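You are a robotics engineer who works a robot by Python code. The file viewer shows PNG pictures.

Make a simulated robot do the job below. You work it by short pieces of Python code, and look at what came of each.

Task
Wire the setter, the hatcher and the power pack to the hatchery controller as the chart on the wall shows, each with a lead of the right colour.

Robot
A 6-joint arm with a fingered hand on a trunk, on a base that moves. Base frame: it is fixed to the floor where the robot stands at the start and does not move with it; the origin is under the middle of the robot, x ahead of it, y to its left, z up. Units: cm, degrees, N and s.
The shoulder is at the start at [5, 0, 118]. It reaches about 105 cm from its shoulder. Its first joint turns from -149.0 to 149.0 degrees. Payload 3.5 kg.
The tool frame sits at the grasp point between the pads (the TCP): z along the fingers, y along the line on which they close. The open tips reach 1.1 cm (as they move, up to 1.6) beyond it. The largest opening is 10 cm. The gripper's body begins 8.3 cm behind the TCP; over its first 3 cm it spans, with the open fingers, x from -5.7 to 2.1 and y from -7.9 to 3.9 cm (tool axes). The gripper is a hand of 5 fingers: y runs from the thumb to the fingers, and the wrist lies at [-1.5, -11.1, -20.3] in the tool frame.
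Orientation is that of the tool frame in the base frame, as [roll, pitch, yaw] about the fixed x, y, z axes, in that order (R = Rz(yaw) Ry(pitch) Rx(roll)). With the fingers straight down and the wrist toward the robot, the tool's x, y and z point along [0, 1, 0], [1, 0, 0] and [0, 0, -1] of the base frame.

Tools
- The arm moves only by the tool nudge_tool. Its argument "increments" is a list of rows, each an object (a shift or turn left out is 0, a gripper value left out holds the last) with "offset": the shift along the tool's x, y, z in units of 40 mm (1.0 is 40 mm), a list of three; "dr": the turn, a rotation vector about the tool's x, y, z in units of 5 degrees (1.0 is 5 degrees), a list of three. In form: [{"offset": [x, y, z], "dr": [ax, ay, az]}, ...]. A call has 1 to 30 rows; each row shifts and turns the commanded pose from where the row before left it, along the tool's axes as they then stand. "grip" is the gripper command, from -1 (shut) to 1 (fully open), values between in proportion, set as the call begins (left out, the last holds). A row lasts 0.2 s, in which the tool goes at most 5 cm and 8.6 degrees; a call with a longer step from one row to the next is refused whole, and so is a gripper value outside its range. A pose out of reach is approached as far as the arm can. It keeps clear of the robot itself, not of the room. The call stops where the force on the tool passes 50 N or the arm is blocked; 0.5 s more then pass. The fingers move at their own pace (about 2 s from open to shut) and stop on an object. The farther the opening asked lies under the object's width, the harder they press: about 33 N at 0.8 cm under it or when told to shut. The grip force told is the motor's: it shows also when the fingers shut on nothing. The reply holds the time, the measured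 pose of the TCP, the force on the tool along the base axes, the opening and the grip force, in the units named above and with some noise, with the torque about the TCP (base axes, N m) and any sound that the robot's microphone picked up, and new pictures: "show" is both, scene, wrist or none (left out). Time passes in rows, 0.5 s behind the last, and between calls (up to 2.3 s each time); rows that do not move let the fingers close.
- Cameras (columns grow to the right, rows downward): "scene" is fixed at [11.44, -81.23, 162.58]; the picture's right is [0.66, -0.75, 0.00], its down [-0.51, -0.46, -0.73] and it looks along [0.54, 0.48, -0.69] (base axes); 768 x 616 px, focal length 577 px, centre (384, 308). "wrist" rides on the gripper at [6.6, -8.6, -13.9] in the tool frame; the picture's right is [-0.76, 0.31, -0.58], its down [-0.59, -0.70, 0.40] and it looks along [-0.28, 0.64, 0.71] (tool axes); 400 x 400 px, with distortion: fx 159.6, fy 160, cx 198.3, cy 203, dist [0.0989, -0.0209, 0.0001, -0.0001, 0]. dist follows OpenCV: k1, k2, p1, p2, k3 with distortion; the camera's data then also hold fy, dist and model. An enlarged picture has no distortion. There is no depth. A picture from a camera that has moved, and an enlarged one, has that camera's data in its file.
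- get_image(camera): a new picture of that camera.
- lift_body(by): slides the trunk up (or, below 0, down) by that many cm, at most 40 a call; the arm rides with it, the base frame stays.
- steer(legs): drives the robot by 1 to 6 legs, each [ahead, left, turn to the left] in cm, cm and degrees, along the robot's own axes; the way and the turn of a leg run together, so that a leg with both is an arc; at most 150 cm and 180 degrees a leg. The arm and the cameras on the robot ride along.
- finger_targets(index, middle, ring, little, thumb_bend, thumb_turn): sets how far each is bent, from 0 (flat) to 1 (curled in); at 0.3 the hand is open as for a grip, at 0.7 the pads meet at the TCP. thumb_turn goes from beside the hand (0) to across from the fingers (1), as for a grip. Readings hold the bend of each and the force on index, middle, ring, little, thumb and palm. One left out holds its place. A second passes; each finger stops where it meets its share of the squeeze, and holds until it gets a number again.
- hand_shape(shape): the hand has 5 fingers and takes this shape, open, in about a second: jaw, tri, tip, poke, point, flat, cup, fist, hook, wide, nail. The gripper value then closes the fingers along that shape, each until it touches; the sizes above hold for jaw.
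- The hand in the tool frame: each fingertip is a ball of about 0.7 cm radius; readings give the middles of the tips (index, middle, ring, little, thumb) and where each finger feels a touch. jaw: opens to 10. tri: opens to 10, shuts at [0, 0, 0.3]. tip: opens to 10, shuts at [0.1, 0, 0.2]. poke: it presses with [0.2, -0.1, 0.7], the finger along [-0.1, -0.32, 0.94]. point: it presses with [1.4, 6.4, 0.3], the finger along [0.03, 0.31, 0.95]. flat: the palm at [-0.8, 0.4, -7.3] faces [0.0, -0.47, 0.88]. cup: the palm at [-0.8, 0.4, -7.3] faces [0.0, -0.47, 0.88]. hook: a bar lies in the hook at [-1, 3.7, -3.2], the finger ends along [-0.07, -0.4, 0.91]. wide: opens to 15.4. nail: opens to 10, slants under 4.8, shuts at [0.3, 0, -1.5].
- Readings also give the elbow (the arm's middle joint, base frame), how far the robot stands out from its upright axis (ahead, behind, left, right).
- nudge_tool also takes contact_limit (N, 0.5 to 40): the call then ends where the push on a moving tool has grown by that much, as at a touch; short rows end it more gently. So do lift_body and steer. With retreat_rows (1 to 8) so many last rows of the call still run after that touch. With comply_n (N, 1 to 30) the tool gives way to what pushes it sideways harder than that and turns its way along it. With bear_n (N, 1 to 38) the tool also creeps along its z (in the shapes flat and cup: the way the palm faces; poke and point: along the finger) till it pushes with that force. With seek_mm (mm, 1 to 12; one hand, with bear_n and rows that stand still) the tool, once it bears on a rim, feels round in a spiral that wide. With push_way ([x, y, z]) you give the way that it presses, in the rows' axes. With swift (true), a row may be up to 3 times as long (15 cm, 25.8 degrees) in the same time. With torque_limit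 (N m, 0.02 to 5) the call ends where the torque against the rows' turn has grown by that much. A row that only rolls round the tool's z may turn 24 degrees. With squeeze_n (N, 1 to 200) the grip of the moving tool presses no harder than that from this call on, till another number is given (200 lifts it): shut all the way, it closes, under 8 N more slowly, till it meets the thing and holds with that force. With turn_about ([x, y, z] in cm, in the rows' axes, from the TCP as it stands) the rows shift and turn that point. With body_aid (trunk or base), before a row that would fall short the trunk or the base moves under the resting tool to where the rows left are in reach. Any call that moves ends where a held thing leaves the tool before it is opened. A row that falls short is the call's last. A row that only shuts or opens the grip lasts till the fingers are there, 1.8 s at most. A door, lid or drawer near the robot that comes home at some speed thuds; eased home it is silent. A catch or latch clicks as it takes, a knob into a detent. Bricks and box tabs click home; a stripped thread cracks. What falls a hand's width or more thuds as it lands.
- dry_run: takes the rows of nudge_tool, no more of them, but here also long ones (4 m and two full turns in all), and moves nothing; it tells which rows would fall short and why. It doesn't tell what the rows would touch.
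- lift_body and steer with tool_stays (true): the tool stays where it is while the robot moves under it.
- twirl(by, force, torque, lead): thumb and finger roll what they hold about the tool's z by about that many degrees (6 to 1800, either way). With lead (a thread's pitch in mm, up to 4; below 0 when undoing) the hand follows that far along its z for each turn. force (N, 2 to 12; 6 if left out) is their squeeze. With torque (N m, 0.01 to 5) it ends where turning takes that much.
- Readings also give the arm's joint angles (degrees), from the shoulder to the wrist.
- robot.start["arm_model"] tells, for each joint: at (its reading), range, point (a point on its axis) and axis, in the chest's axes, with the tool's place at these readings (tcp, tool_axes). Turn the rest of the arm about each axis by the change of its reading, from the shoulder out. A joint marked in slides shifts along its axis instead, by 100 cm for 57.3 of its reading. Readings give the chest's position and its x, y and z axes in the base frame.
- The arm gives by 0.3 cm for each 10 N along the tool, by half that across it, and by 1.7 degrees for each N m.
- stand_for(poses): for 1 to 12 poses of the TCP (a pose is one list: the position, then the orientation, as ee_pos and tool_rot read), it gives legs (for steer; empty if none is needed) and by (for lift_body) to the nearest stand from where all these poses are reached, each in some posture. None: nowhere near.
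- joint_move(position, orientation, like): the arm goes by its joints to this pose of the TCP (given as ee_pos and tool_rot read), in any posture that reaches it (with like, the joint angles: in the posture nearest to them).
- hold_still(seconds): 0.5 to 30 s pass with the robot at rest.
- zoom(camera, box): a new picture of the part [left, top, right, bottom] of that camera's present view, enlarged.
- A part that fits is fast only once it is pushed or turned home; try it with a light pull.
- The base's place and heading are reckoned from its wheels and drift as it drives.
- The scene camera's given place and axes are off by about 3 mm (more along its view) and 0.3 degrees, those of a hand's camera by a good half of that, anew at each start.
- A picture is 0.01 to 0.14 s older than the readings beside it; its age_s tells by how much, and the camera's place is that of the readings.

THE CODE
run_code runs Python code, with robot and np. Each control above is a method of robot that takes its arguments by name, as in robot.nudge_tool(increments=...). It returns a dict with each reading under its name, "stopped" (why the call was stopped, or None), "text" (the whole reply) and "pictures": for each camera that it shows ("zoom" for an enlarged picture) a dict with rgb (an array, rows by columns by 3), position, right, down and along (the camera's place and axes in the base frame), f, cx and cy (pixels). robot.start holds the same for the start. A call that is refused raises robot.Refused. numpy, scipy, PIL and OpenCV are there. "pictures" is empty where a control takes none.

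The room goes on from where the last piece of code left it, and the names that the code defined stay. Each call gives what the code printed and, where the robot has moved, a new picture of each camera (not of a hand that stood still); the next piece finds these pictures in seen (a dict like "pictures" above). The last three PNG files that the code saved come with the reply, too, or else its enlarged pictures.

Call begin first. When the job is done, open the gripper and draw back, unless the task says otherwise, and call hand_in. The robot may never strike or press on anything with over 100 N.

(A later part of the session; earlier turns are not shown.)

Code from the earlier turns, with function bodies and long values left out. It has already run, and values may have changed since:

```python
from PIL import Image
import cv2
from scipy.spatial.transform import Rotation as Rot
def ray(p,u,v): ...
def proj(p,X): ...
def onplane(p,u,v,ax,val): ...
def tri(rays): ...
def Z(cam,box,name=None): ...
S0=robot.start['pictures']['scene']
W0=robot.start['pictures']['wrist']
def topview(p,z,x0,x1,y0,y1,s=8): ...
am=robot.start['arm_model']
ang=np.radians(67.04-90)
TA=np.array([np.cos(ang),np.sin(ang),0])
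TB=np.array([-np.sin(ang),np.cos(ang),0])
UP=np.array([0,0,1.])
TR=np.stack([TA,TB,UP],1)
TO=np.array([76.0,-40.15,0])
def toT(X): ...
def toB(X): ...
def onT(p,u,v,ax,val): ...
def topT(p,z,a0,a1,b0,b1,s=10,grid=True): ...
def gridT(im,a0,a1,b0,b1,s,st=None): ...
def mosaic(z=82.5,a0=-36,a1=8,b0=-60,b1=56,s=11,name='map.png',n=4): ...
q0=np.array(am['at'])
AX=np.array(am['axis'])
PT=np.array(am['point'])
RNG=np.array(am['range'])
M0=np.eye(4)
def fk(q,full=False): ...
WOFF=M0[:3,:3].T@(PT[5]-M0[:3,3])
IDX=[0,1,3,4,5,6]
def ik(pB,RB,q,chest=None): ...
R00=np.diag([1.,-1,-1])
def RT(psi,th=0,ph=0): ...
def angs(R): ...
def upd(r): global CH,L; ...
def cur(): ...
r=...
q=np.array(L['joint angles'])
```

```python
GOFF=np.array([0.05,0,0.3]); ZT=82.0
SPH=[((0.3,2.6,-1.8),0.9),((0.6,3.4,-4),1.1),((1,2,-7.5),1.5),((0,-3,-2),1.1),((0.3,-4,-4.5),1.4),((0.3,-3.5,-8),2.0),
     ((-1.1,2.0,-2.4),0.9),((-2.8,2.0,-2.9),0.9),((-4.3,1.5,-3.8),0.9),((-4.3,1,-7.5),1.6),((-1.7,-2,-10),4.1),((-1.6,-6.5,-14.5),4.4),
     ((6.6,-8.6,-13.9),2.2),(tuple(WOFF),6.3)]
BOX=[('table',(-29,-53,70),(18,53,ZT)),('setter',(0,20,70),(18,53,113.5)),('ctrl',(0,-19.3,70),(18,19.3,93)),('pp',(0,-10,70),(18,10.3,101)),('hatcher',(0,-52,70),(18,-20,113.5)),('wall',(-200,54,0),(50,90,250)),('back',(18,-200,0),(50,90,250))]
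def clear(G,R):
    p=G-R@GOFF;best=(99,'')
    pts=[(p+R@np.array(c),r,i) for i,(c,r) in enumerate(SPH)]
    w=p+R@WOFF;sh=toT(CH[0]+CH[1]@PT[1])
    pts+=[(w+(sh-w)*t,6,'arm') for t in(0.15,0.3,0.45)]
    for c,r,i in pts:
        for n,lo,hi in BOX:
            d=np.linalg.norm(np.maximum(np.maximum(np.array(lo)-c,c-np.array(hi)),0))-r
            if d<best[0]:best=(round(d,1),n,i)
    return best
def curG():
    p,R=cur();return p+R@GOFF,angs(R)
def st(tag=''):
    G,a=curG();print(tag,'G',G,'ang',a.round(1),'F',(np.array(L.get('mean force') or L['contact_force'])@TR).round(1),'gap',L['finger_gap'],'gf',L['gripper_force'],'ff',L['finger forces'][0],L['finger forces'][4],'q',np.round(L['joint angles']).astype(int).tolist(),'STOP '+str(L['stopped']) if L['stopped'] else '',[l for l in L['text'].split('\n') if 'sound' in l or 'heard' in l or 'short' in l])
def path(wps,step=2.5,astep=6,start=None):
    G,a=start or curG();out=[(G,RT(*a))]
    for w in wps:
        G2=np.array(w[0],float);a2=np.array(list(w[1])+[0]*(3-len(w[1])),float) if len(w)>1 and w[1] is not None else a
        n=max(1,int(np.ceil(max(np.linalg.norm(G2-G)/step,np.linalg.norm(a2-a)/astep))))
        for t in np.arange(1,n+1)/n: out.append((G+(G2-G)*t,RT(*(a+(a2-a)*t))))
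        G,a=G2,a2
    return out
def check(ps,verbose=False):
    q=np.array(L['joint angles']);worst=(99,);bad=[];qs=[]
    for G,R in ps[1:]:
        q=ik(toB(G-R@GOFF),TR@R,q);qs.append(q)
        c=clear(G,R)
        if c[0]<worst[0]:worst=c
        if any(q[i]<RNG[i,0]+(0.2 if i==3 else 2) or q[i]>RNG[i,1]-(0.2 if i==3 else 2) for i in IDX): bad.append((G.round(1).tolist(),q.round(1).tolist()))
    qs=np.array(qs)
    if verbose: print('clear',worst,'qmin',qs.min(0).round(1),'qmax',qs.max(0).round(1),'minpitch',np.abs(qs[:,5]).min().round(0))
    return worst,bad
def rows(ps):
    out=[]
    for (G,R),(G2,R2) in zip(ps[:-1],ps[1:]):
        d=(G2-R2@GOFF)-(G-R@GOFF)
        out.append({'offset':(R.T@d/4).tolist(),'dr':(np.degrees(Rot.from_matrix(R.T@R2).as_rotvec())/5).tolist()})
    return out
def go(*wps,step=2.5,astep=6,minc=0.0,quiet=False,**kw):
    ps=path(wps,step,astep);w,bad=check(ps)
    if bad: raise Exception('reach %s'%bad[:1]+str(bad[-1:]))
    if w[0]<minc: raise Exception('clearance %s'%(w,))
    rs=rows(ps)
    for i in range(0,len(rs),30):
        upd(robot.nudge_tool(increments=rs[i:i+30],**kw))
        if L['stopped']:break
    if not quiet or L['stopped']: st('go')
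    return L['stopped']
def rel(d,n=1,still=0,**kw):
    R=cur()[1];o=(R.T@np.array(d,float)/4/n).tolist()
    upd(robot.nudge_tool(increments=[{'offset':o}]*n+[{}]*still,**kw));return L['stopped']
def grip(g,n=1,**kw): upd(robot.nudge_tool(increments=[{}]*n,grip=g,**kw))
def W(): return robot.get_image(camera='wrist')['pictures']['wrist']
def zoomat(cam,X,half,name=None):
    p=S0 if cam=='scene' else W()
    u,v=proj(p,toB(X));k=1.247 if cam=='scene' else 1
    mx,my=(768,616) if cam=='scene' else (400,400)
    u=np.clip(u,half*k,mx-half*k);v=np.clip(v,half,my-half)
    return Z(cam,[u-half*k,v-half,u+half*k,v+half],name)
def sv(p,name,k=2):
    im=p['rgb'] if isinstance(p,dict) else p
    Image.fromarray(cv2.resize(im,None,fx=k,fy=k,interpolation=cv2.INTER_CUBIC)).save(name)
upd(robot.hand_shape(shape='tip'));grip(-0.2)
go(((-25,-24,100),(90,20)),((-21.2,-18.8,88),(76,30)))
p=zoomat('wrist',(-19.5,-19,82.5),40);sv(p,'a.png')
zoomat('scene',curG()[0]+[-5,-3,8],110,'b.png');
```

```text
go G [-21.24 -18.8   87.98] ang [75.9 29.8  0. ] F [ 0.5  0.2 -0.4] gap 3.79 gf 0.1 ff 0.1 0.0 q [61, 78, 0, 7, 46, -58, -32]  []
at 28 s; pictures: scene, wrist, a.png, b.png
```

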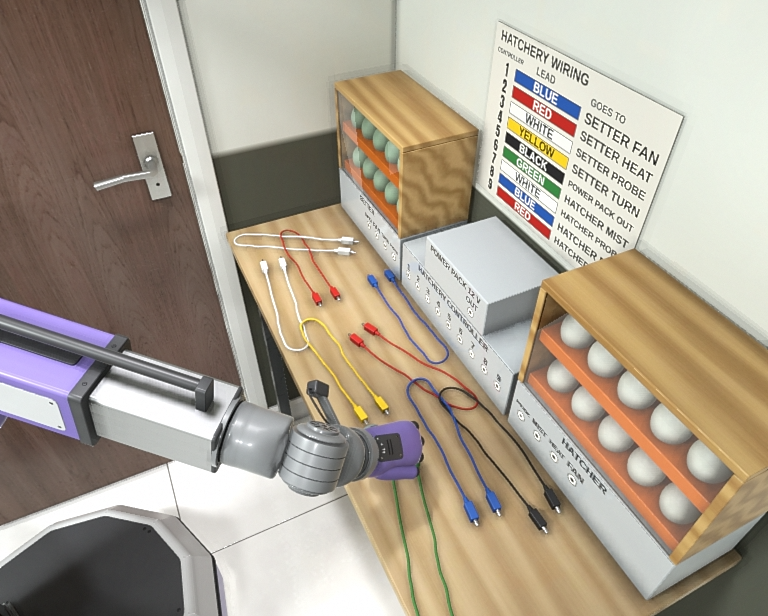

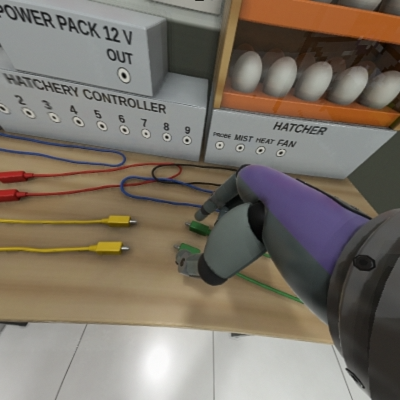

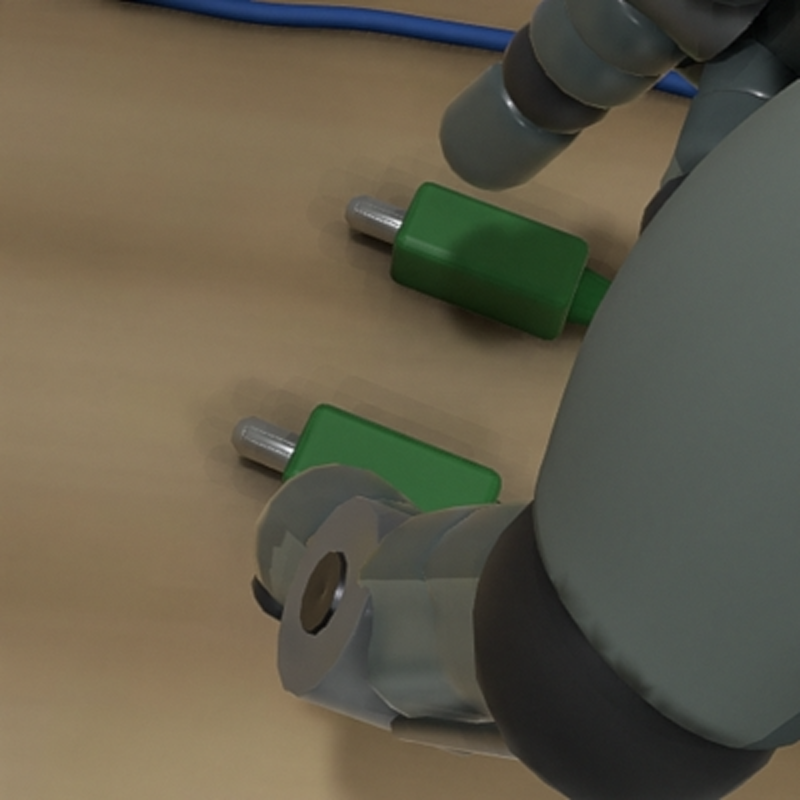

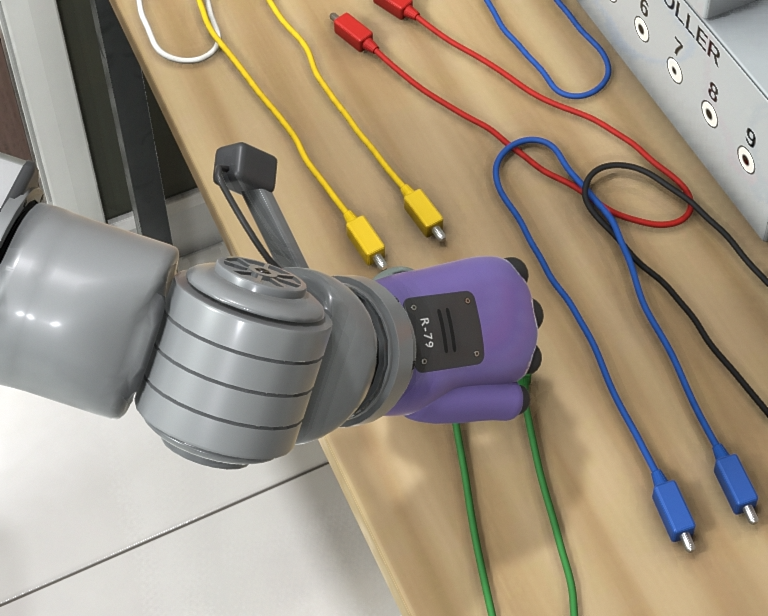

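```python
SOCK={str(i):np.array([0,20-4*i,86.55]) for i in range(1,10)}
SOCK['PP']=np.array([0,-6,94.9])
for n,(u,v) in zip(['sHEAT','sFAN','sTURN','sPROBE'],[(227,141),(248,167),(269,194),(291,222)]):
    k=616/240;SOCK[n]=onT(S0,430+(u-384)/k,290+(v-308)/k,0,0)
for n,(u,v) in zip(['hPROBE','hMIST','hHEAT','hFAN'],[(318,156),(373,225),(431,298),(493,375)]):
    k=616/180;SOCK[n]=onT(S0,540+(u-384)/k,460+(v-308)/k,0,0)
for k,v in SOCK.items():print(k,v)
def faceview(p,C,h=1.6,s=40):
    bs=np.arange(h,-h,-1/s)-0.5/s;zs=np.arange(h,-h,-1/s)-0.5/s
    Zz,Bb=np.meshgrid(zs,bs,indexing='ij')
    uv=proj(p,toB(np.stack([np.full(Zz.size,C[0]),Bb.ravel()+C[1],Zz.ravel()+C[2]],1))).reshape(*Zz.shape,2).astype(np.float32)-0.5
    return cv2.remap(p['rgb'],uv[...,0],uv[...,1],cv2.INTER_CUBIC)
pw=W();ims=[]
for n in SOCK:
    u,v=proj(pw,toB(SOCK[n]))
    a=faceview(zoomat('scene',SOCK[n],50),SOCK[n])
    b=faceview(zoomat('wrist',SOCK[n],30),SOCK[n]) if 10<u<390 and 10<v<390 else a*0
    ims.append(np.concatenate([a,b],0))
Image.fromarray(np.concatenate([np.concatenate(ims[:9],1),np.concatenate(ims[9:],1)],0)).save('a.png')
```

```text
1 [ 0.   16.   86.55]
2 [ 0.   12.   86.55]
3 [ 0.    8.   86.55]
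4 [ 0.    4.   86.55]
5 [ 0.    0.   86.55]
6 [ 0.   -4.   86.55]
7 [ 0.   -8.   86.55]
8 [  0.   -12.    86.55]
9 [  0.   -16.    86.55]
PP [ 0.  -6.  94.9]
sHEAT [ 0.   35.94 86.37]
sFAN [ 0.   31.55 86.44]
sTURN [ 0.   27.36 86.41]
sPROBE [ 0.   23.15 86.41]
hPROBE [  0.   -22.68  86.85]
hMIST [  0.   -26.91  86.89]
hHEAT [  0.   -31.11  86.91]
hFAN [  0.   -35.29  86.99]
at 28 s; pictures: a.png
```

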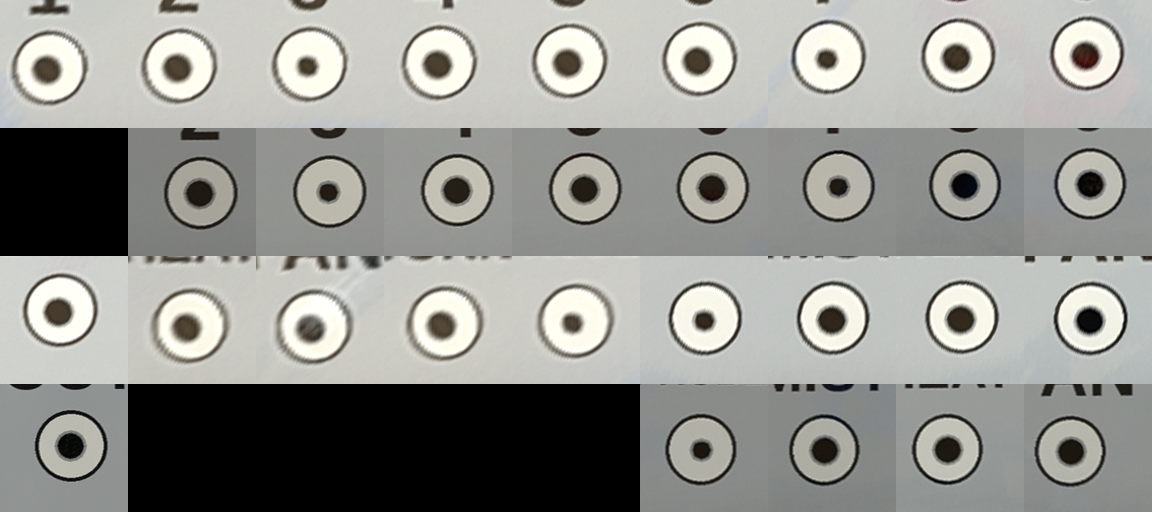

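```python
from scipy import ndimage as ndi
def detsock(p,C,h=1.6,s=40):
    im=faceview(p,C,h,s).astype(float).mean(2);n=im.shape[0]
    yy,xx=np.mgrid[-42:43,-42:43];r=np.hypot(xx,yy)/s
    T=np.where(r<0.26,-1.,np.where(r<0.36,0,np.where(r<0.8,0.5,np.where((r>0.85)&(r<0.93),-0.6,0))))
    m=cv2.matchTemplate(im.astype(np.float32),T.astype(np.float32),cv2.TM_CCOEFF_NORMED)
    j,i=np.unravel_index(m.argmax(),m.shape);sc=m.max();j+=42;i+=42
    if sc<0.6:return None
    Y,X=np.mgrid[:n,:n];r=np.hypot(X-i,Y-j)/s
    wh=np.median(im[(r>0.5)&(r<0.75)]);bl=np.percentile(im[r<0.15],50)
    if im[(r>0.5)&(r<0.72)].min()<0.7*wh: return None
    w=np.clip((wh*0.6+bl*0.4-im)/(0.3*(wh-bl)),0,1)*(r<0.5)
    i=(w*X).sum()/w.sum();j=(w*Y).sum()/w.sum()
    return np.array([C[0],C[1]+h-(i+0.5)/s,C[2]+h-(j+0.5)/s])
OBS=[];OBSS={}
def camT(p): return toT(p['position']),TR.T@np.stack([p['right'],p['down'],p['along']],1)
def collect():
    upd(robot.hold_still(seconds=0.5));pw=W();got=[]
    for n in SOCK:
        X=toB(SOCK[n])
        if (X-pw['position'])@pw['along']<5:continue
        u,v=proj(pw,X)
        if not(25<u<375 and 25<v<375):continue
        p=Z('wrist',[max(u-33,0),max(v-33,0),min(u+33,400),min(v+33,400)]);D=detsock(p,SOCK[n])
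        if D is None:continue
        o,R=camT(p);d=D-o;o2,R2=camT(pw)
        OBS.append((n,o2,R2,R2.T@d/np.linalg.norm(d),cur()));got.append(n)
    print(got)
for n in SOCK:
    p=zoomat('scene',SOCK[n],50);D=detsock(p,SOCK[n])
    if D is not None: OBSS[n]=D
print(OBSS.keys())
collect()
for G,a in [((-12,-24,90),(70,25)),((-10,-22,92),(20,30)),((-8,-12,92),(0,30)),((-11,0,91),(70,30)),((-8,6,92),(0,30)),((-11,16,91),(70,25)),((-9,24,92),(10,30,10)),((-12,28,91),(75,20))]:
    try: go((G,a),minc=2);collect()
    except Exception as e: print(e)
```

```text
dict_keys(['1', '2', '3', '4', '5', '6', '7', '8', '9', 'PP', 'sHEAT', 'sFAN', 'sTURN', 'sPROBE', 'hPROBE', 'hMIST', 'hHEAT', 'hFAN'])
['2', '3', '4', '5', '6', '7', '8', '9', 'PP', 'hPROBE', 'hMIST', 'hHEAT', 'hFAN']
go G [-11.84 -23.93  89.96] ang [70.  25.1  0.4] F [-0.4  0.6  0.6] gap 3.79 gf 0.1 ff 0.0 0.0 q [58, 82, 0, 12, 37, -54, -21]  []
['6', '7', '8', '9', 'PP', 'hPROBE', 'hMIST']
go G [-10.01 -22.27  92.1 ] ang [20.1 30.2 -0.3] F [ 1.3 -0.2 -0.3] gap 3.79 gf 0.1 ff 0.1 0.0 q [47, 82, 0, 8, -15, -37, 65]  []
['8', '9', 'hPROBE', 'hMIST', 'hHEAT']
go G [ -8.17 -12.11  92.05] ang [-0.1 29.9  0. ] F [ 0.8  0.6 -0.8] gap 3.87 gf 0.0 ff 0.0 0.0 q [32, 82, 0, 8, -41, -54, 107]  []
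['5', '6', '7', 'PP']
go G [-11.07   0.01  90.88] ang [70.1 30.  -0.1] F [ 0.6  0.1 -0.6] gap 3.87 gf 0.1 ff 0.0 0.0 q [39, 80, 0, 6, 32, -43, -3]  []
['1', '2', '3', '4', '5', 'PP', 'sPROBE']
go G [-7.96  6.24 92.02] ang [-0.2 29.8  0.2] F [ 0.1 -0.2  0. ] gap 3.87 gf 0.0 ff 0.0 0.1 q [16, 82, 0, 8, -45, -66, 121]  []
['1', '2', '3', '4', '5', 'PP']
go G [-10.83  15.85  90.96] ang [70.  24.9 -0.5] F [0.2 0.4 0.1] gap 3.87 gf 0.0 ff 0.0 0.0 q [22, 81, 0, 5, 9, -38, 24]  []
['1', '2', 'sFAN', 'sTURN', 'sPROBE']
go G [-9.02 24.05 92.  ] ang [10.1 29.8 10.3] F [ 0.4 -0.4  0.3] gap 3.87 gf 0.2 ff 0.0 0.0 q [4, 83, 0, 8, -35, -66, 121]  []
['1', '2', '3']
go G [-12.09  27.93  90.87] ang [75.  19.9 -0.2] F [-0.4 -0.2 -0.4] gap 3.87 gf 0.1 ff 0.0 0.0 q [10, 82, 0, 6, -4, -40, 38]  []
['sFAN', 'sTURN']
at 52 s; pictures: scene, wrist, 243_zoom.png, 244_zoom.png, 245_zoom.png
```

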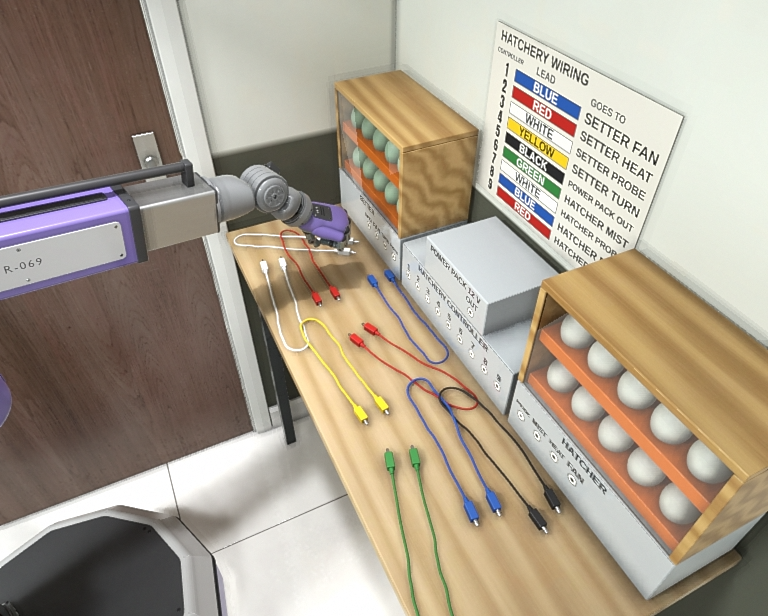

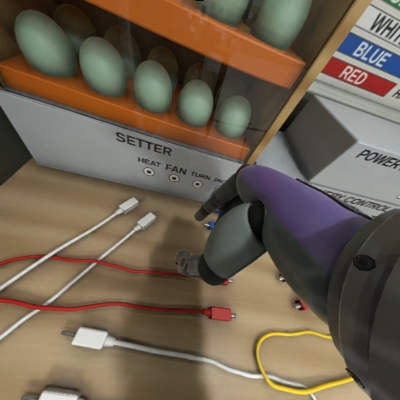

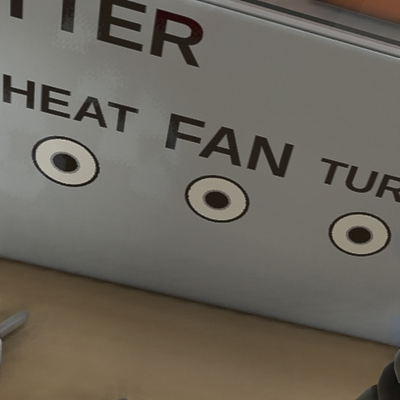

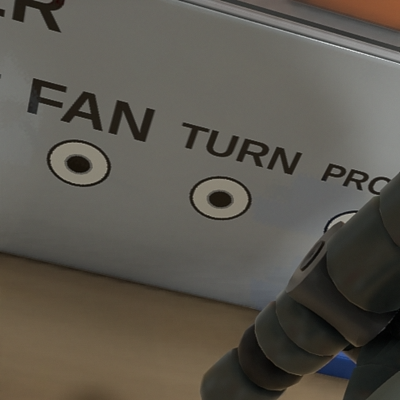

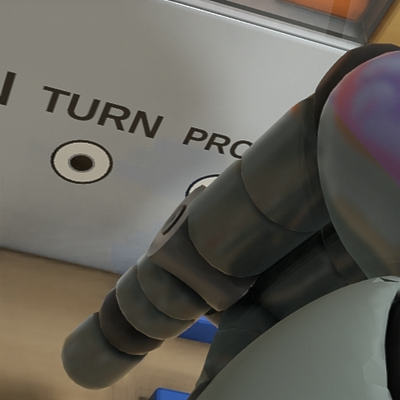

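```python
from scipy.optimize import least_squares
names=list(SOCK);oS,RS=camT(S0)
def model(x):
    # x: 12 cam, then planes
    S={}
    a0,b0,z0,yaw=x[12:16];sp=x[16]
    def put(n,da,b,z): S[n]=np.array([a0+da+np.radians(yaw)*-b,b0+b,z])
    for i in range(1,10):put(str(i),0,sp*(5-i),z0)
    put('PP',x[17],x[18],x[19])
    for k,n in enumerate(['sPROBE','sTURN','sFAN','sHEAT']):put(n,x[20],x[21]+k*x[23],x[22])
    for k,n in enumerate(['hPROBE','hMIST','hHEAT','hFAN']):put(n,x[24],x[25]-k*x[27],x[26])
    return S
def res(x,det=False):
    S=model(x);r=[]
    dR=Rot.from_rotvec(np.radians(x[3:6])).as_matrix()
    for n,o,R,d,_ in OBS:
        r.append(np.cross(S[n]-(o+R@x[:3]),R@dR@d)/0.04)
    dRs=Rot.from_rotvec(np.radians(x[9:12])).as_matrix()
    for n,D in OBSS.items():
        d=RS.T@(D-oS);d/=np.linalg.norm(d)
        r.append(np.cross(S[n]-(oS+RS@x[6:9]),RS@dRs@d)/0.04)
    if det:return np.array(r)*0.04
    return np.r_[np.ravel(r),x[:3]/0.2,x[3:6]/0.2,x[6:9]/0.4,x[9:12]/0.3]
x0=np.r_[np.zeros(12),0,0,86.5,0,4,0,-6,94.9,0,23.1,86.5,4.2,0,-22.7,86.5,4.2]
sol=least_squares(res,x0);XC=sol.x;print(XC)
e=res(XC,True);print(np.linalg.norm(e,axis=1).round(2))
for k,v in model(XC).items():print(k,v)
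```

```text
[  0.02   0.59   0.03   0.51  -0.19   0.14   0.14   0.3   -0.07   0.03  -0.02  -0.1    0.07   0.04  86.37   0.33   4.01   0.04  -5.96  94.74  -0.15
  22.65  86.52   4.17   0.11 -22.75  86.29   4.21]
[0.04 0.05 0.06 0.07 0.08 0.08 0.08 0.07 0.11 0.04 0.02 0.02 0.03 0.08 0.06 0.05 0.05 0.06 0.04 0.04 0.06 0.03 0.03 0.04 0.07 0.04 0.06 0.09 0.11
 0.1  0.09 0.08 0.09 0.09 0.06 0.07 0.09 0.05 0.02 0.03 0.06 0.04 0.08 0.08 0.03 0.02 0.04 0.04 0.02 0.03 0.07 0.06 0.03 0.03 0.02 0.02 0.01 0.
 0.01 0.02 0.03 0.02 0.02 0.01 0.02 0.05 0.03 0.02 0.   0.02]
1 [-0.02 16.08 86.37]
2 [ 0.   12.07 86.37]
3 [ 0.03  8.06 86.37]
4 [ 0.05  4.05 86.37]
5 [ 0.07  0.04 86.37]
6 [ 0.1  -3.97 86.37]
7 [ 0.12 -7.98 86.37]
8 [  0.14 -11.99  86.37]
9 [  0.17 -16.    86.37]
PP [ 0.15 -5.92 94.74]
sPROBE [-0.21 22.69 86.52]
sTURN [-0.24 26.86 86.52]
sFAN [-0.26 31.04 86.52]
sHEAT [-0.29 35.21 86.52]
hPROBE [  0.31 -22.71  86.29]
hMIST [  0.34 -26.92  86.29]
hHEAT [  0.36 -31.13  86.29]
hFAN [  0.39 -35.34  86.29]
at 52 s; pictures: none, as the robot has not moved
```

```python
SOCK=model(XC)
def fix(p,cam):
    x=XC[:6] if cam=='wrist' else XC[6:12]
    R=np.stack([p['right'],p['down'],p['along']],1);q=dict(p)
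    q['position']=np.array(p['position'])+R@x[:3]
    R=R@Rot.from_rotvec(np.radians(x[3:])).as_matrix()
    q['right'],q['down'],q['along']=R.T;q['raw']=p;return q
def Z(cam,box,name=None):
    p=robot.zoom(camera=cam,box=[int(round(b)) for b in box])['pictures']['zoom']
    if name: Image.fromarray(p['rgb']).save(name)
    return fix(p,cam)
def W(): return fix(robot.get_image(camera='wrist')['pictures']['wrist'],'wrist')
S0=fix(robot.start['pictures']['scene'],'scene')
def tips():
    p,R=cur();return [p+R@np.array(L['fingertips'][i]) for i in(0,4)]
def circ(im,p,X,r,col,k=2):
    u,v=proj(p,toB(X));d=np.linalg.norm(toB(X)-p['position'])
    cv2.circle(im,(int((u)*k),int((v)*k)),max(1,int(r/d*p['f']*k)),col,1,cv2.LINE_AA)
def big(p,k=2): return cv2.resize(p['rgb'],None,fx=k,fy=k,interpolation=cv2.INTER_CUBIC)
go(((-13,-1,90),(75,30)),((-14.5,-1,84.5),(75,30)))
grip(-0.4)
rel((0,0,-2.5),n=12,contact_limit=3);st('touch')
upd(robot.hold_still(seconds=0.5));st();print(tips(),L['text'])
p=zoomat('wrist',curG()[0],33);im=big(p)
for t in tips():circ(im,p,t,0.7,(255,0,0));circ(im,p['raw'],t,0.7,(0,255,0))
Image.fromarray(im).save('a.png')
p=zoomat('scene',curG()[0],50);im=big(p,1)
for t in tips():circ(im,p,t,0.7,(255,0,0),1)
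Image.fromarray(im).save('b.png')
```

```text
go G [-14.68  -0.99  84.48] ang [74.8 30.2  0.3] F [0.7 0.5 0.4] gap 3.87 gf 0.1 ff 0.0 0.1 q [42, 74, 0, 6, 41, -42, -17]  []
touch G [-14.67  -0.9   83.13] ang [74.8 30.2  0.3] F [0.  0.4 0.8] gap 2.77 gf 0.1 ff 0.0 0.0 q [42, 72, 0, 6, 42, -41, -19] STOP stopped in row 10: the force on the tool changed by as much as was asked; the commanded pose now lies on the row's line, as far along as the tool got []
 G [-14.67  -0.91  83.14] ang [74.8 30.2  0.3] F [ 0.7 -0.1  1.1] gap 3.4 gf 0.1 ff 0.0 0.0 q [42, 72, 0, 6, 42, -41, -19]  []
[array([-12.59,  -1.5 ,  83.01]), array([-16.94,  -0.34,  83.09])] time_s: 60.4
ee_pos: [62.02, -35.42, 83.37]
tool_rot: [-179.7, -30.2, 51.7]
contact_force: [0.4, -0.1, 1.1]
mean force: [0.61, -0.37, 1.1]
moment: [0.0, -0.01, 0.03]
finger_gap: 3.4
gripper_force: 0.1
shape: tip
bend: [0.57, 0.91, 0.94, 0.96, 0.57, 1.0]
finger forces: [0.0, 0.0, 0.0, 0.0, 0.0, 0.1]
fingertips: [[-0.03, 2.16, 0.39], [-0.86, -1.19, -3.22], [-2.36, -1.7, -4.05], [-3.32, -1.59, -4.87], [-0.02, -2.34, 0.33]]
joint angles: [42.4, 72.3, 0.0, 6.0, 42.3, -41.2, -18.8]
elbow: [39.13, -31.06, 103.19]
trunk travel left (down, up): [-67.5, 3.5]
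robot x, y, heading: [0.26, -0.12, -0.4]
stands out: [65.0, 31.0, 31.0, 44.3]
chest position: [0.06, 0.04, 118.04]
chest axes: [[1.0, 0.0, -0.0004], [0.0, 1.0, 0.0002], [0.0004, -0.0002, 1.0]]
at 60 s; pictures: scene, wrist, a.png, b.png
```

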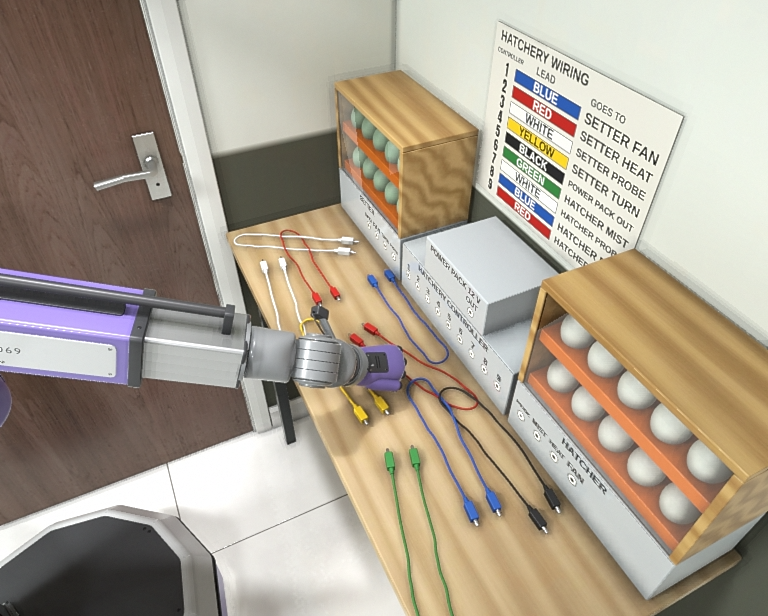

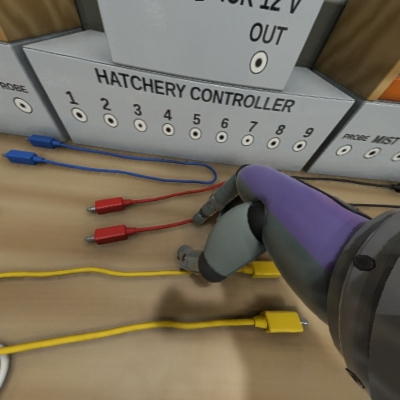

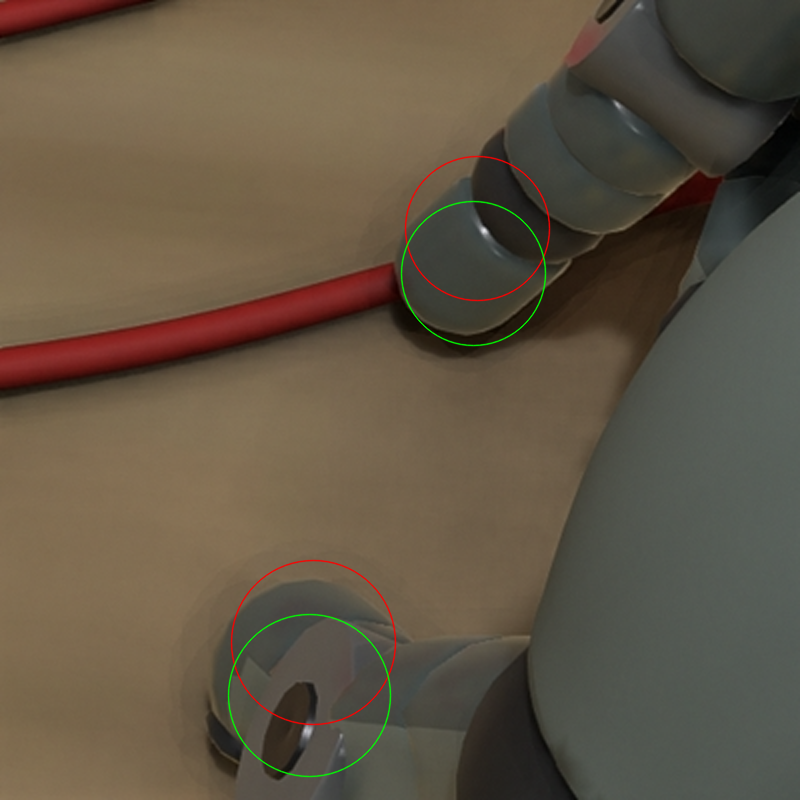

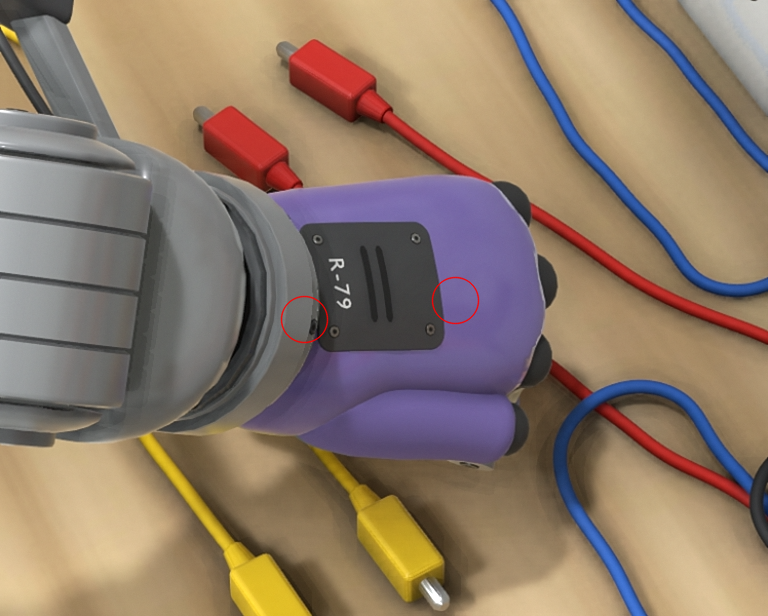

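```python
go(((-14.6,-1,88),None),((-10,16.5,88),(80,30)),((-10,16.5,84),(80,30)))
rel((0,0,-2),n=20,contact_limit=4.5);st('touch')
upd(robot.hold_still(seconds=0.5));st();print(tips())
go(((-10,16.5,87),None),((-13,3,87),(100,30)))
pa=zoomat('wrist',(-12,9.5,82.6),33);sv(pa,'a.png')
go(((-14,9,89),(10,30)))
pb=zoomat('wrist',(-12,9.5,82.6),33);sv(pb,'b.png')
ps=zoomat('scene',(-12,9.5,82.6),50,'c.png')
```

```text
go G [-10.05  16.8   83.8 ] ang [79.9 29.7 -0.3] F [-0.8 -0.4  0.9] gap 2.79 gf 0.0 ff 0.1 0.0 q [25, 74, 0, 7, 32, -35, -2]  []
touch G [-10.02  16.38  83.08] ang [79.9 29.7 -0.2] F [-1.3  0.7  3. ] gap 2.57 gf 0.0 ff 0.0 2.8 q [25, 73, 0, 7, 33, -34, -3] STOP stopped in row 13: the force on the tool changed by as much as was asked; the commanded pose now lies on the row's line, as far along as the tool got []
 G [-10.02  16.38  83.08] ang [79.9 29.7 -0.2] F [-0.3  0.3  2.9] gap 2.61 gf 0.0 ff 0.0 2.2 q [25, 73, 0, 7, 33, -34, -3]  []
[array([-7.9 , 15.98, 82.97]), array([-12.33,  16.75,  83.02])]
go G [-13.02   3.15  86.75] ang [100.   30.   -0.3] F [-0.6 -0.4 -0.8] gap 2.81 gf 0.1 ff 0.1 0.1 q [41, 77, 0, 9, 47, -61, -36]  []
go G [-13.96   8.98  89.12] ang [10.3 29.8  0. ] F [-0.4 -0.3 -0.8] gap 2.81 gf 0.1 ff 0.0 0.0 q [14, 78, 0, 4, -45, -57, 118]  []
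at 73 s; pictures: scene, wrist, a.png, b.png, c.png
```

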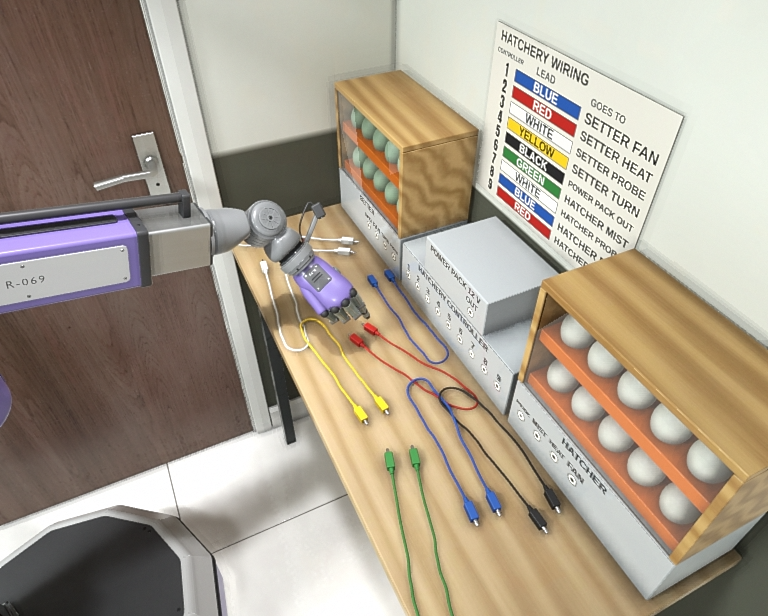

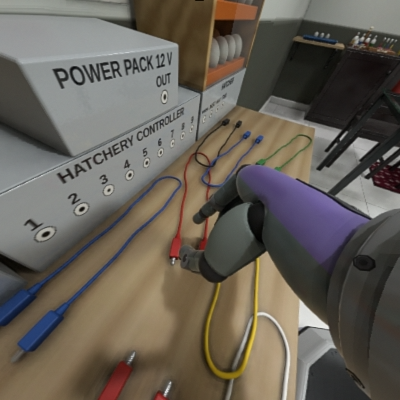

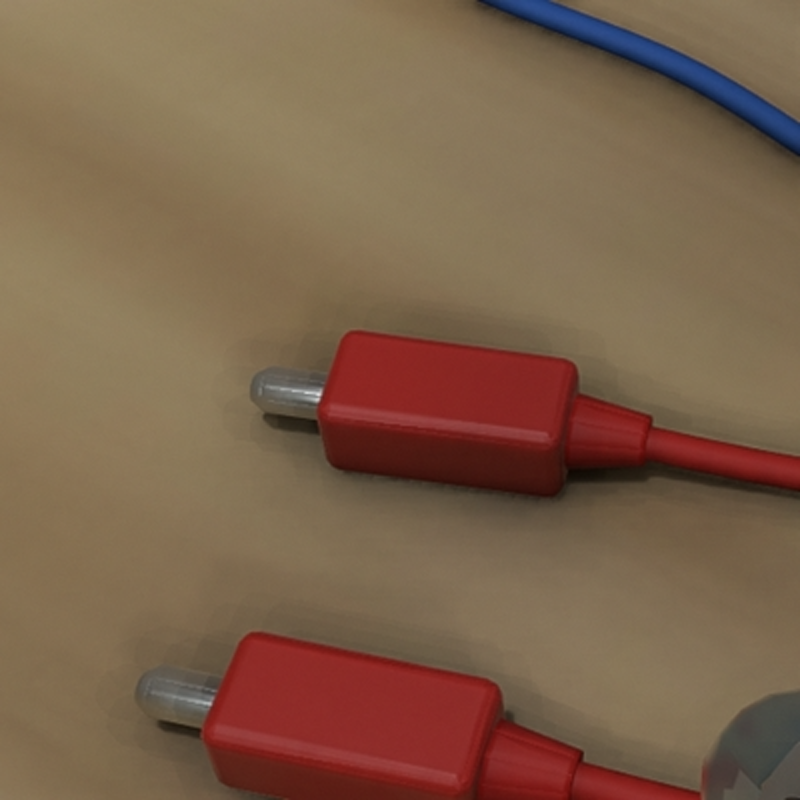

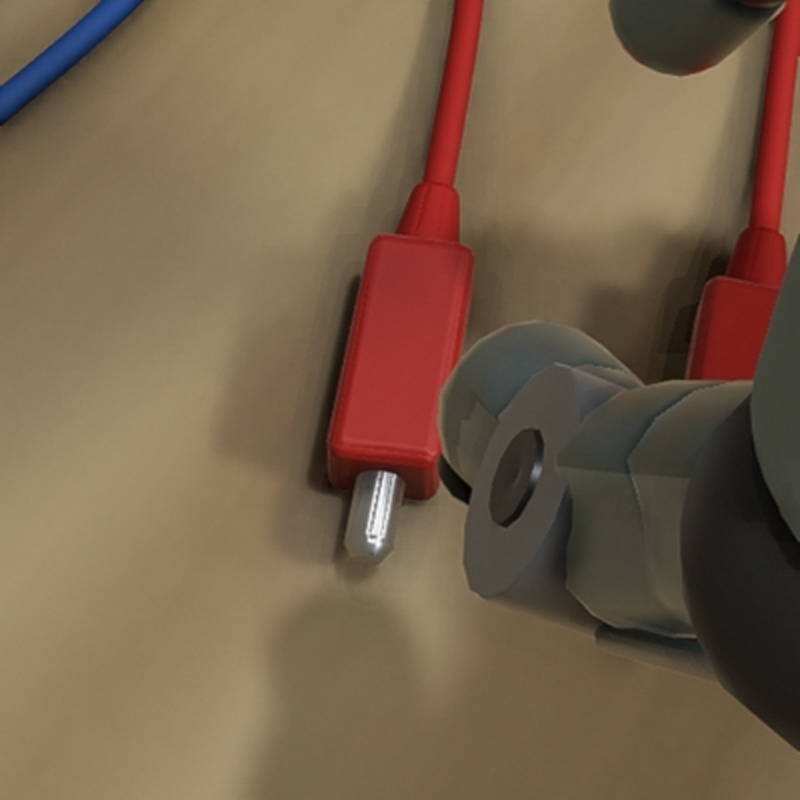

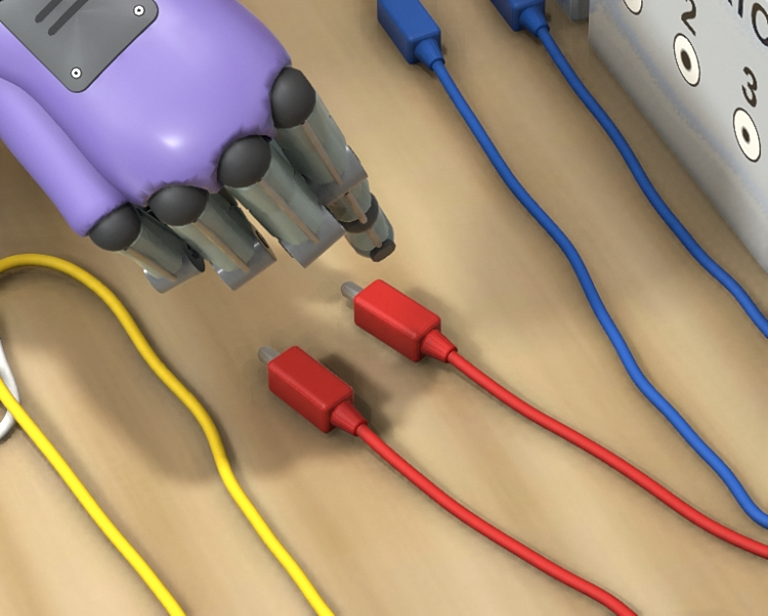

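```python
def tri3(*pts):
    X,e=tri([ray(p,u/k,v/k) for p,k,u,v in pts]);return toT(X),e
c=[tri3((pa,2,*a),(pb,2,*b),(ps,1,*s_)) for a,b,s_ in [((347,332),(333,445),(380,281)),((578,363),(373,237),(440,320)),((555,440),(473,248),(419,341)),((321,410),(437,455),(355,300)),((250,390),(366,562),(342,286))]]
for x in c:print(x)
c=np.array([x[0] for x in c]);print(np.linalg.norm(c[0]-c[1]),np.linalg.norm(c[1]-c[2]),np.linalg.norm(c[2]-c[3]),np.linalg.norm(c[3]-c[0]))
print(tri3((pa,2,330,468),(pb,2,433,497),(ps,1,355,322)))
go(((-14,0,92),(60,30)),((-9,-19,89),(85,20)))
p=zoomat('wrist',(-8,-11,82.6),40);sv(p,'a.png')
```

```text
(array([-11.71,  10.39,  82.82]), [0.05, 0.03, 0.07])
(array([-10.65,   7.99,  82.78]), [0.08, 0.05, 0.12])
(array([-11.68,   7.51,  82.79]), [0.1, 0.02, 0.09])
(array([-12.76,   9.91,  82.87]), [0.07, 0.03, 0.1])
(array([-12.67,  11.11,  82.31]), [0.05, 0.06, 0.1])
2.6184200896147245 1.1402273488364534 2.633248875050461 1.1599546648970964
(array([-12.78,   9.95,  81.77]), [0.04, 0.03, 0.07])
go G [ -8.93 -18.88  89.01] ang [84.4 20.1  0.1] F [-0.2 -0.1  0.6] gap 2.81 gf 0.0 ff 0.0 0.0 q [54, 82, 0, 13, 36, -58, -32]  []
at 78 s; pictures: scene, wrist, a.png
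```

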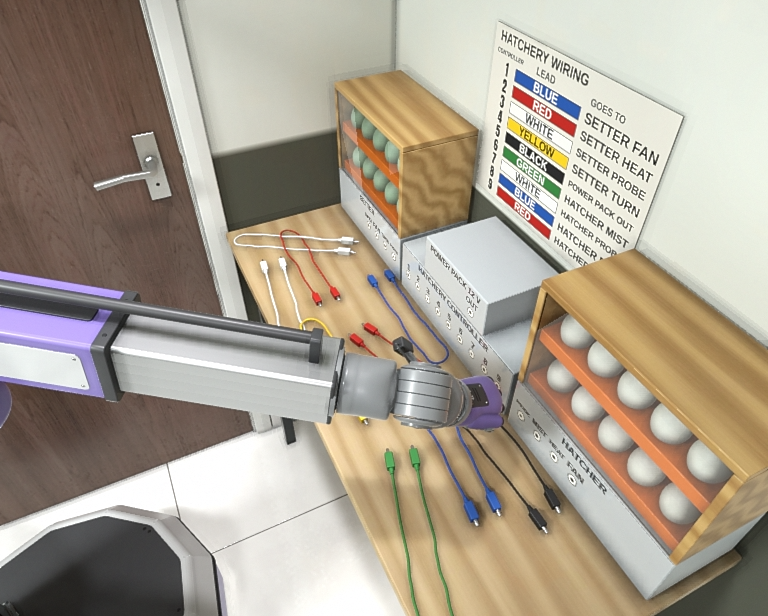

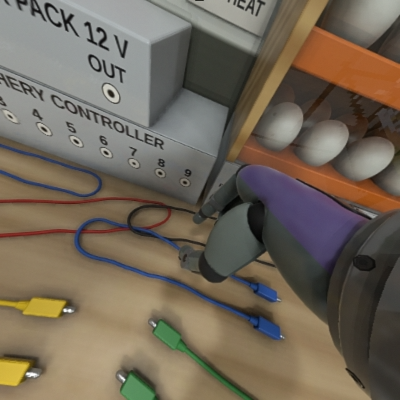

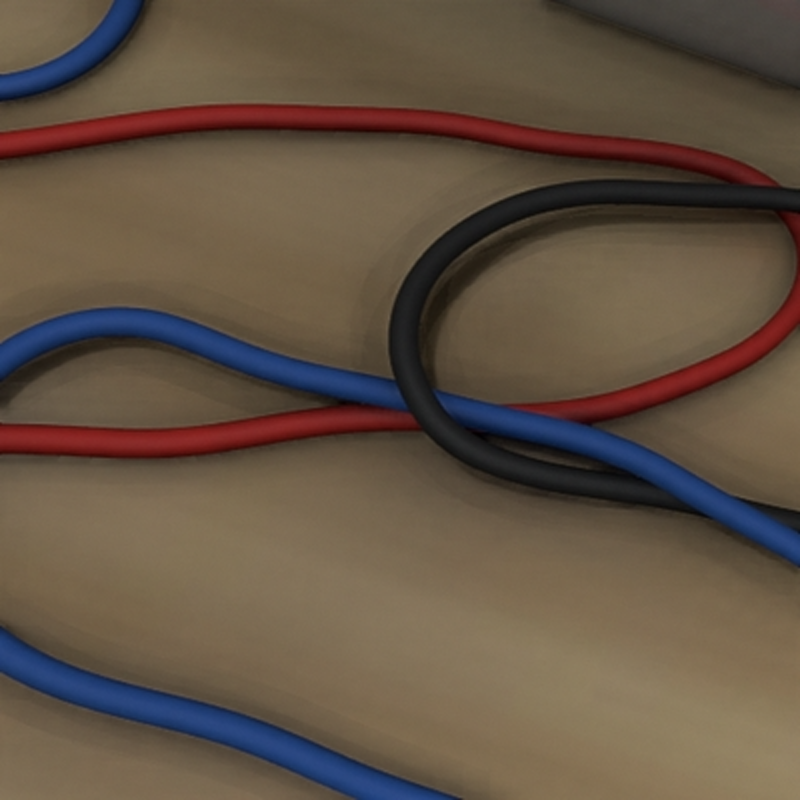

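```python
from scipy.optimize import minimize
ZC=81.72  # table height in camera coordinates
HL,HW,HH=1.38,0.62,0.58
def ringpts(x,r,n=10): t=np.linspace(0,2*np.pi,n,endpoint=False);return np.stack([np.full(n,x),r*np.cos(t),r*np.sin(t)],1)
e_=0.09
BODY=np.array([[sx*(HL-e_*(k!=0)),sy*(HW-e_*(k!=1)),sz*(HH-e_*(k!=2))] for sx in(1,-1) for sy in(1,-1) for sz in(1,-1) for k in range(3)])
REL=np.r_[ringpts(-HL,0.44),ringpts(-HL-0.95,0.29)]
def PINL(col): return 2.78 if col=='white' else 2.36
def PIN(col):
    r=0.18 if col=='white' else 0.27
    return np.r_[ringpts(HL,r),ringpts(PINL(col)-0.2,r),ringpts(PINL(col),0.08)]
def PR(psi,pitch=0,roll=0): return Rot.from_euler('ZYX',[psi,-pitch,roll],degrees=True).as_matrix()
def cmask(im,col):
    f=cv2.GaussianBlur(im,(0,0),0.8).astype(np.float32)+1;r,g,b=f[...,0],f[...,1],f[...,2];mx=f.max(2);mn=f.min(2)
    sg=lambda x:np.clip(x+0.5,0,1)
    if col=='red':return sg((r/np.maximum(g,b)-1.9)/0.8)
    if col=='blue':return sg((b/r-1.45)/0.6)*sg((b/g-1.25)/0.2)
    if col=='green':return sg((g/r-1.35)/0.4)*sg((g/b-1.3)/0.2)
    if col=='yellow':return sg((g/b-2.4)/1.0)
    ref=np.percentile(mx,70)
    if col=='black':return sg((0.36-mx/ref)/0.12)*sg((1.3-r/b)/0.15)
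    if col=='white':return sg((1.22-r/b)/0.14)*sg((mx/ref-0.62)/0.15)*sg((r/g-0.93)/0.04)
def hull(p,pts,C,R):
    uv=proj(p,toB(pts@R.T+C))-0.5
    return cv2.convexHull((uv*16).astype(np.int32))
def sil(p,C,R,parts=None):
    m=np.zeros(p['rgb'].shape[:2],np.uint8)
    for pts in parts or (BODY,REL): cv2.fillConvexPoly(m,hull(p,pts,C,R),255,cv2.LINE_AA,4)
    return m
def draw(p,C,R,col,k=2,im=None):
    im=big(p,k) if im is None else im
    for pts in(BODY,REL,PIN(col)):
        h=hull(p,pts,C,R);cv2.polylines(im,[((h+8)*k-8).astype(np.int32)],True,(0,255,255),1,cv2.LINE_AA,4)
    return im
def fitlying(ps,col,a,b,psi,z=None,rad=1.2,dpsi=20):
    ps=ps if isinstance(ps,list) else [ps];z=z or ZC+HH
    ms=[cmask(p['rgb'],col)-0.5 for p in ps]
    def f(x):
        C=np.array([x[0],x[1],z]);R=PR(x[2]*20);s=0
        for p,m in zip(ps,ms):
            S=sil(p,C,R).astype(np.float32)/255;s+=(S*m).sum()/((p['f']/np.linalg.norm(toB([a,b,z])-p['position']))**2)
        return -s
    c=sorted((f([a+da,b+db,(psi+dp)/20]),a+da,b+db,(psi+dp)/20) for da in np.linspace(-rad,rad,5) for db in np.linspace(-rad,rad,5) for dp in(-dpsi,0,dpsi))
    best=min((minimize(f,x[1:],method='Nelder-Mead',options=dict(initial_simplex=np.array(x[1:])+np.r_[np.zeros((1,3)),np.eye(3)*0.3],xatol=0.005,fatol=1e-3)) for x in c[:2]),key=lambda r:r.fun)
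    x=best.x;C=np.array([x[0],x[1],z]);R=PR(x[2]*20)
    S=sil(ps[0],C,R)>128;fill=(ms[0][S]+0.5).mean()
    return C,x[2]*20,fill
def look(col,a,b,psi,name='a.png',cam='wrist',**kw):
    p=zoomat(cam,(a,b,ZC+HH),33 if cam=='wrist' else 50);C,ps,fill=fitlying(p,col,a,b,psi,**kw)
    im=draw(p,C,PR(ps),col,1 if cam=='scene' else 2)
    if cam=='wrist': im=cv2.resize(im,(560,560),interpolation=cv2.INTER_AREA)
    if name:Image.fromarray(im).save(name)
    print('look',cam,col,C,round(ps,1),'fill',round(fill,2));return C,ps
C,ps=look('blue',-10.3,-31.5,-95,'b.png',cam='scene')
go(((-12,-35,88),(85,10)))
C,ps=look('blue',-10.3,-31.5,-95)
look('black',-6,-36.5,-90,'c.png',cam='scene')
```

```text
look scene blue [-10.25 -31.76  82.3 ] -97.7 fill 0.94
go G [-12.2  -35.25  87.92] ang [85.5 10.2  0.1] F [-0.4 -0.4 -0.4] gap 2.81 gf 0.2 ff 0.0 0.1 q [63, 82, 0, 16, 33, -60, -44]  []
look wrist blue [-10.23 -31.86  82.3 ] -97.6 fill 0.96
look scene black [ -6.26 -32.78  82.3 ] -110.4 fill 0.44
at 80 s; pictures: scene, wrist, b.png, a.png, c.png
```

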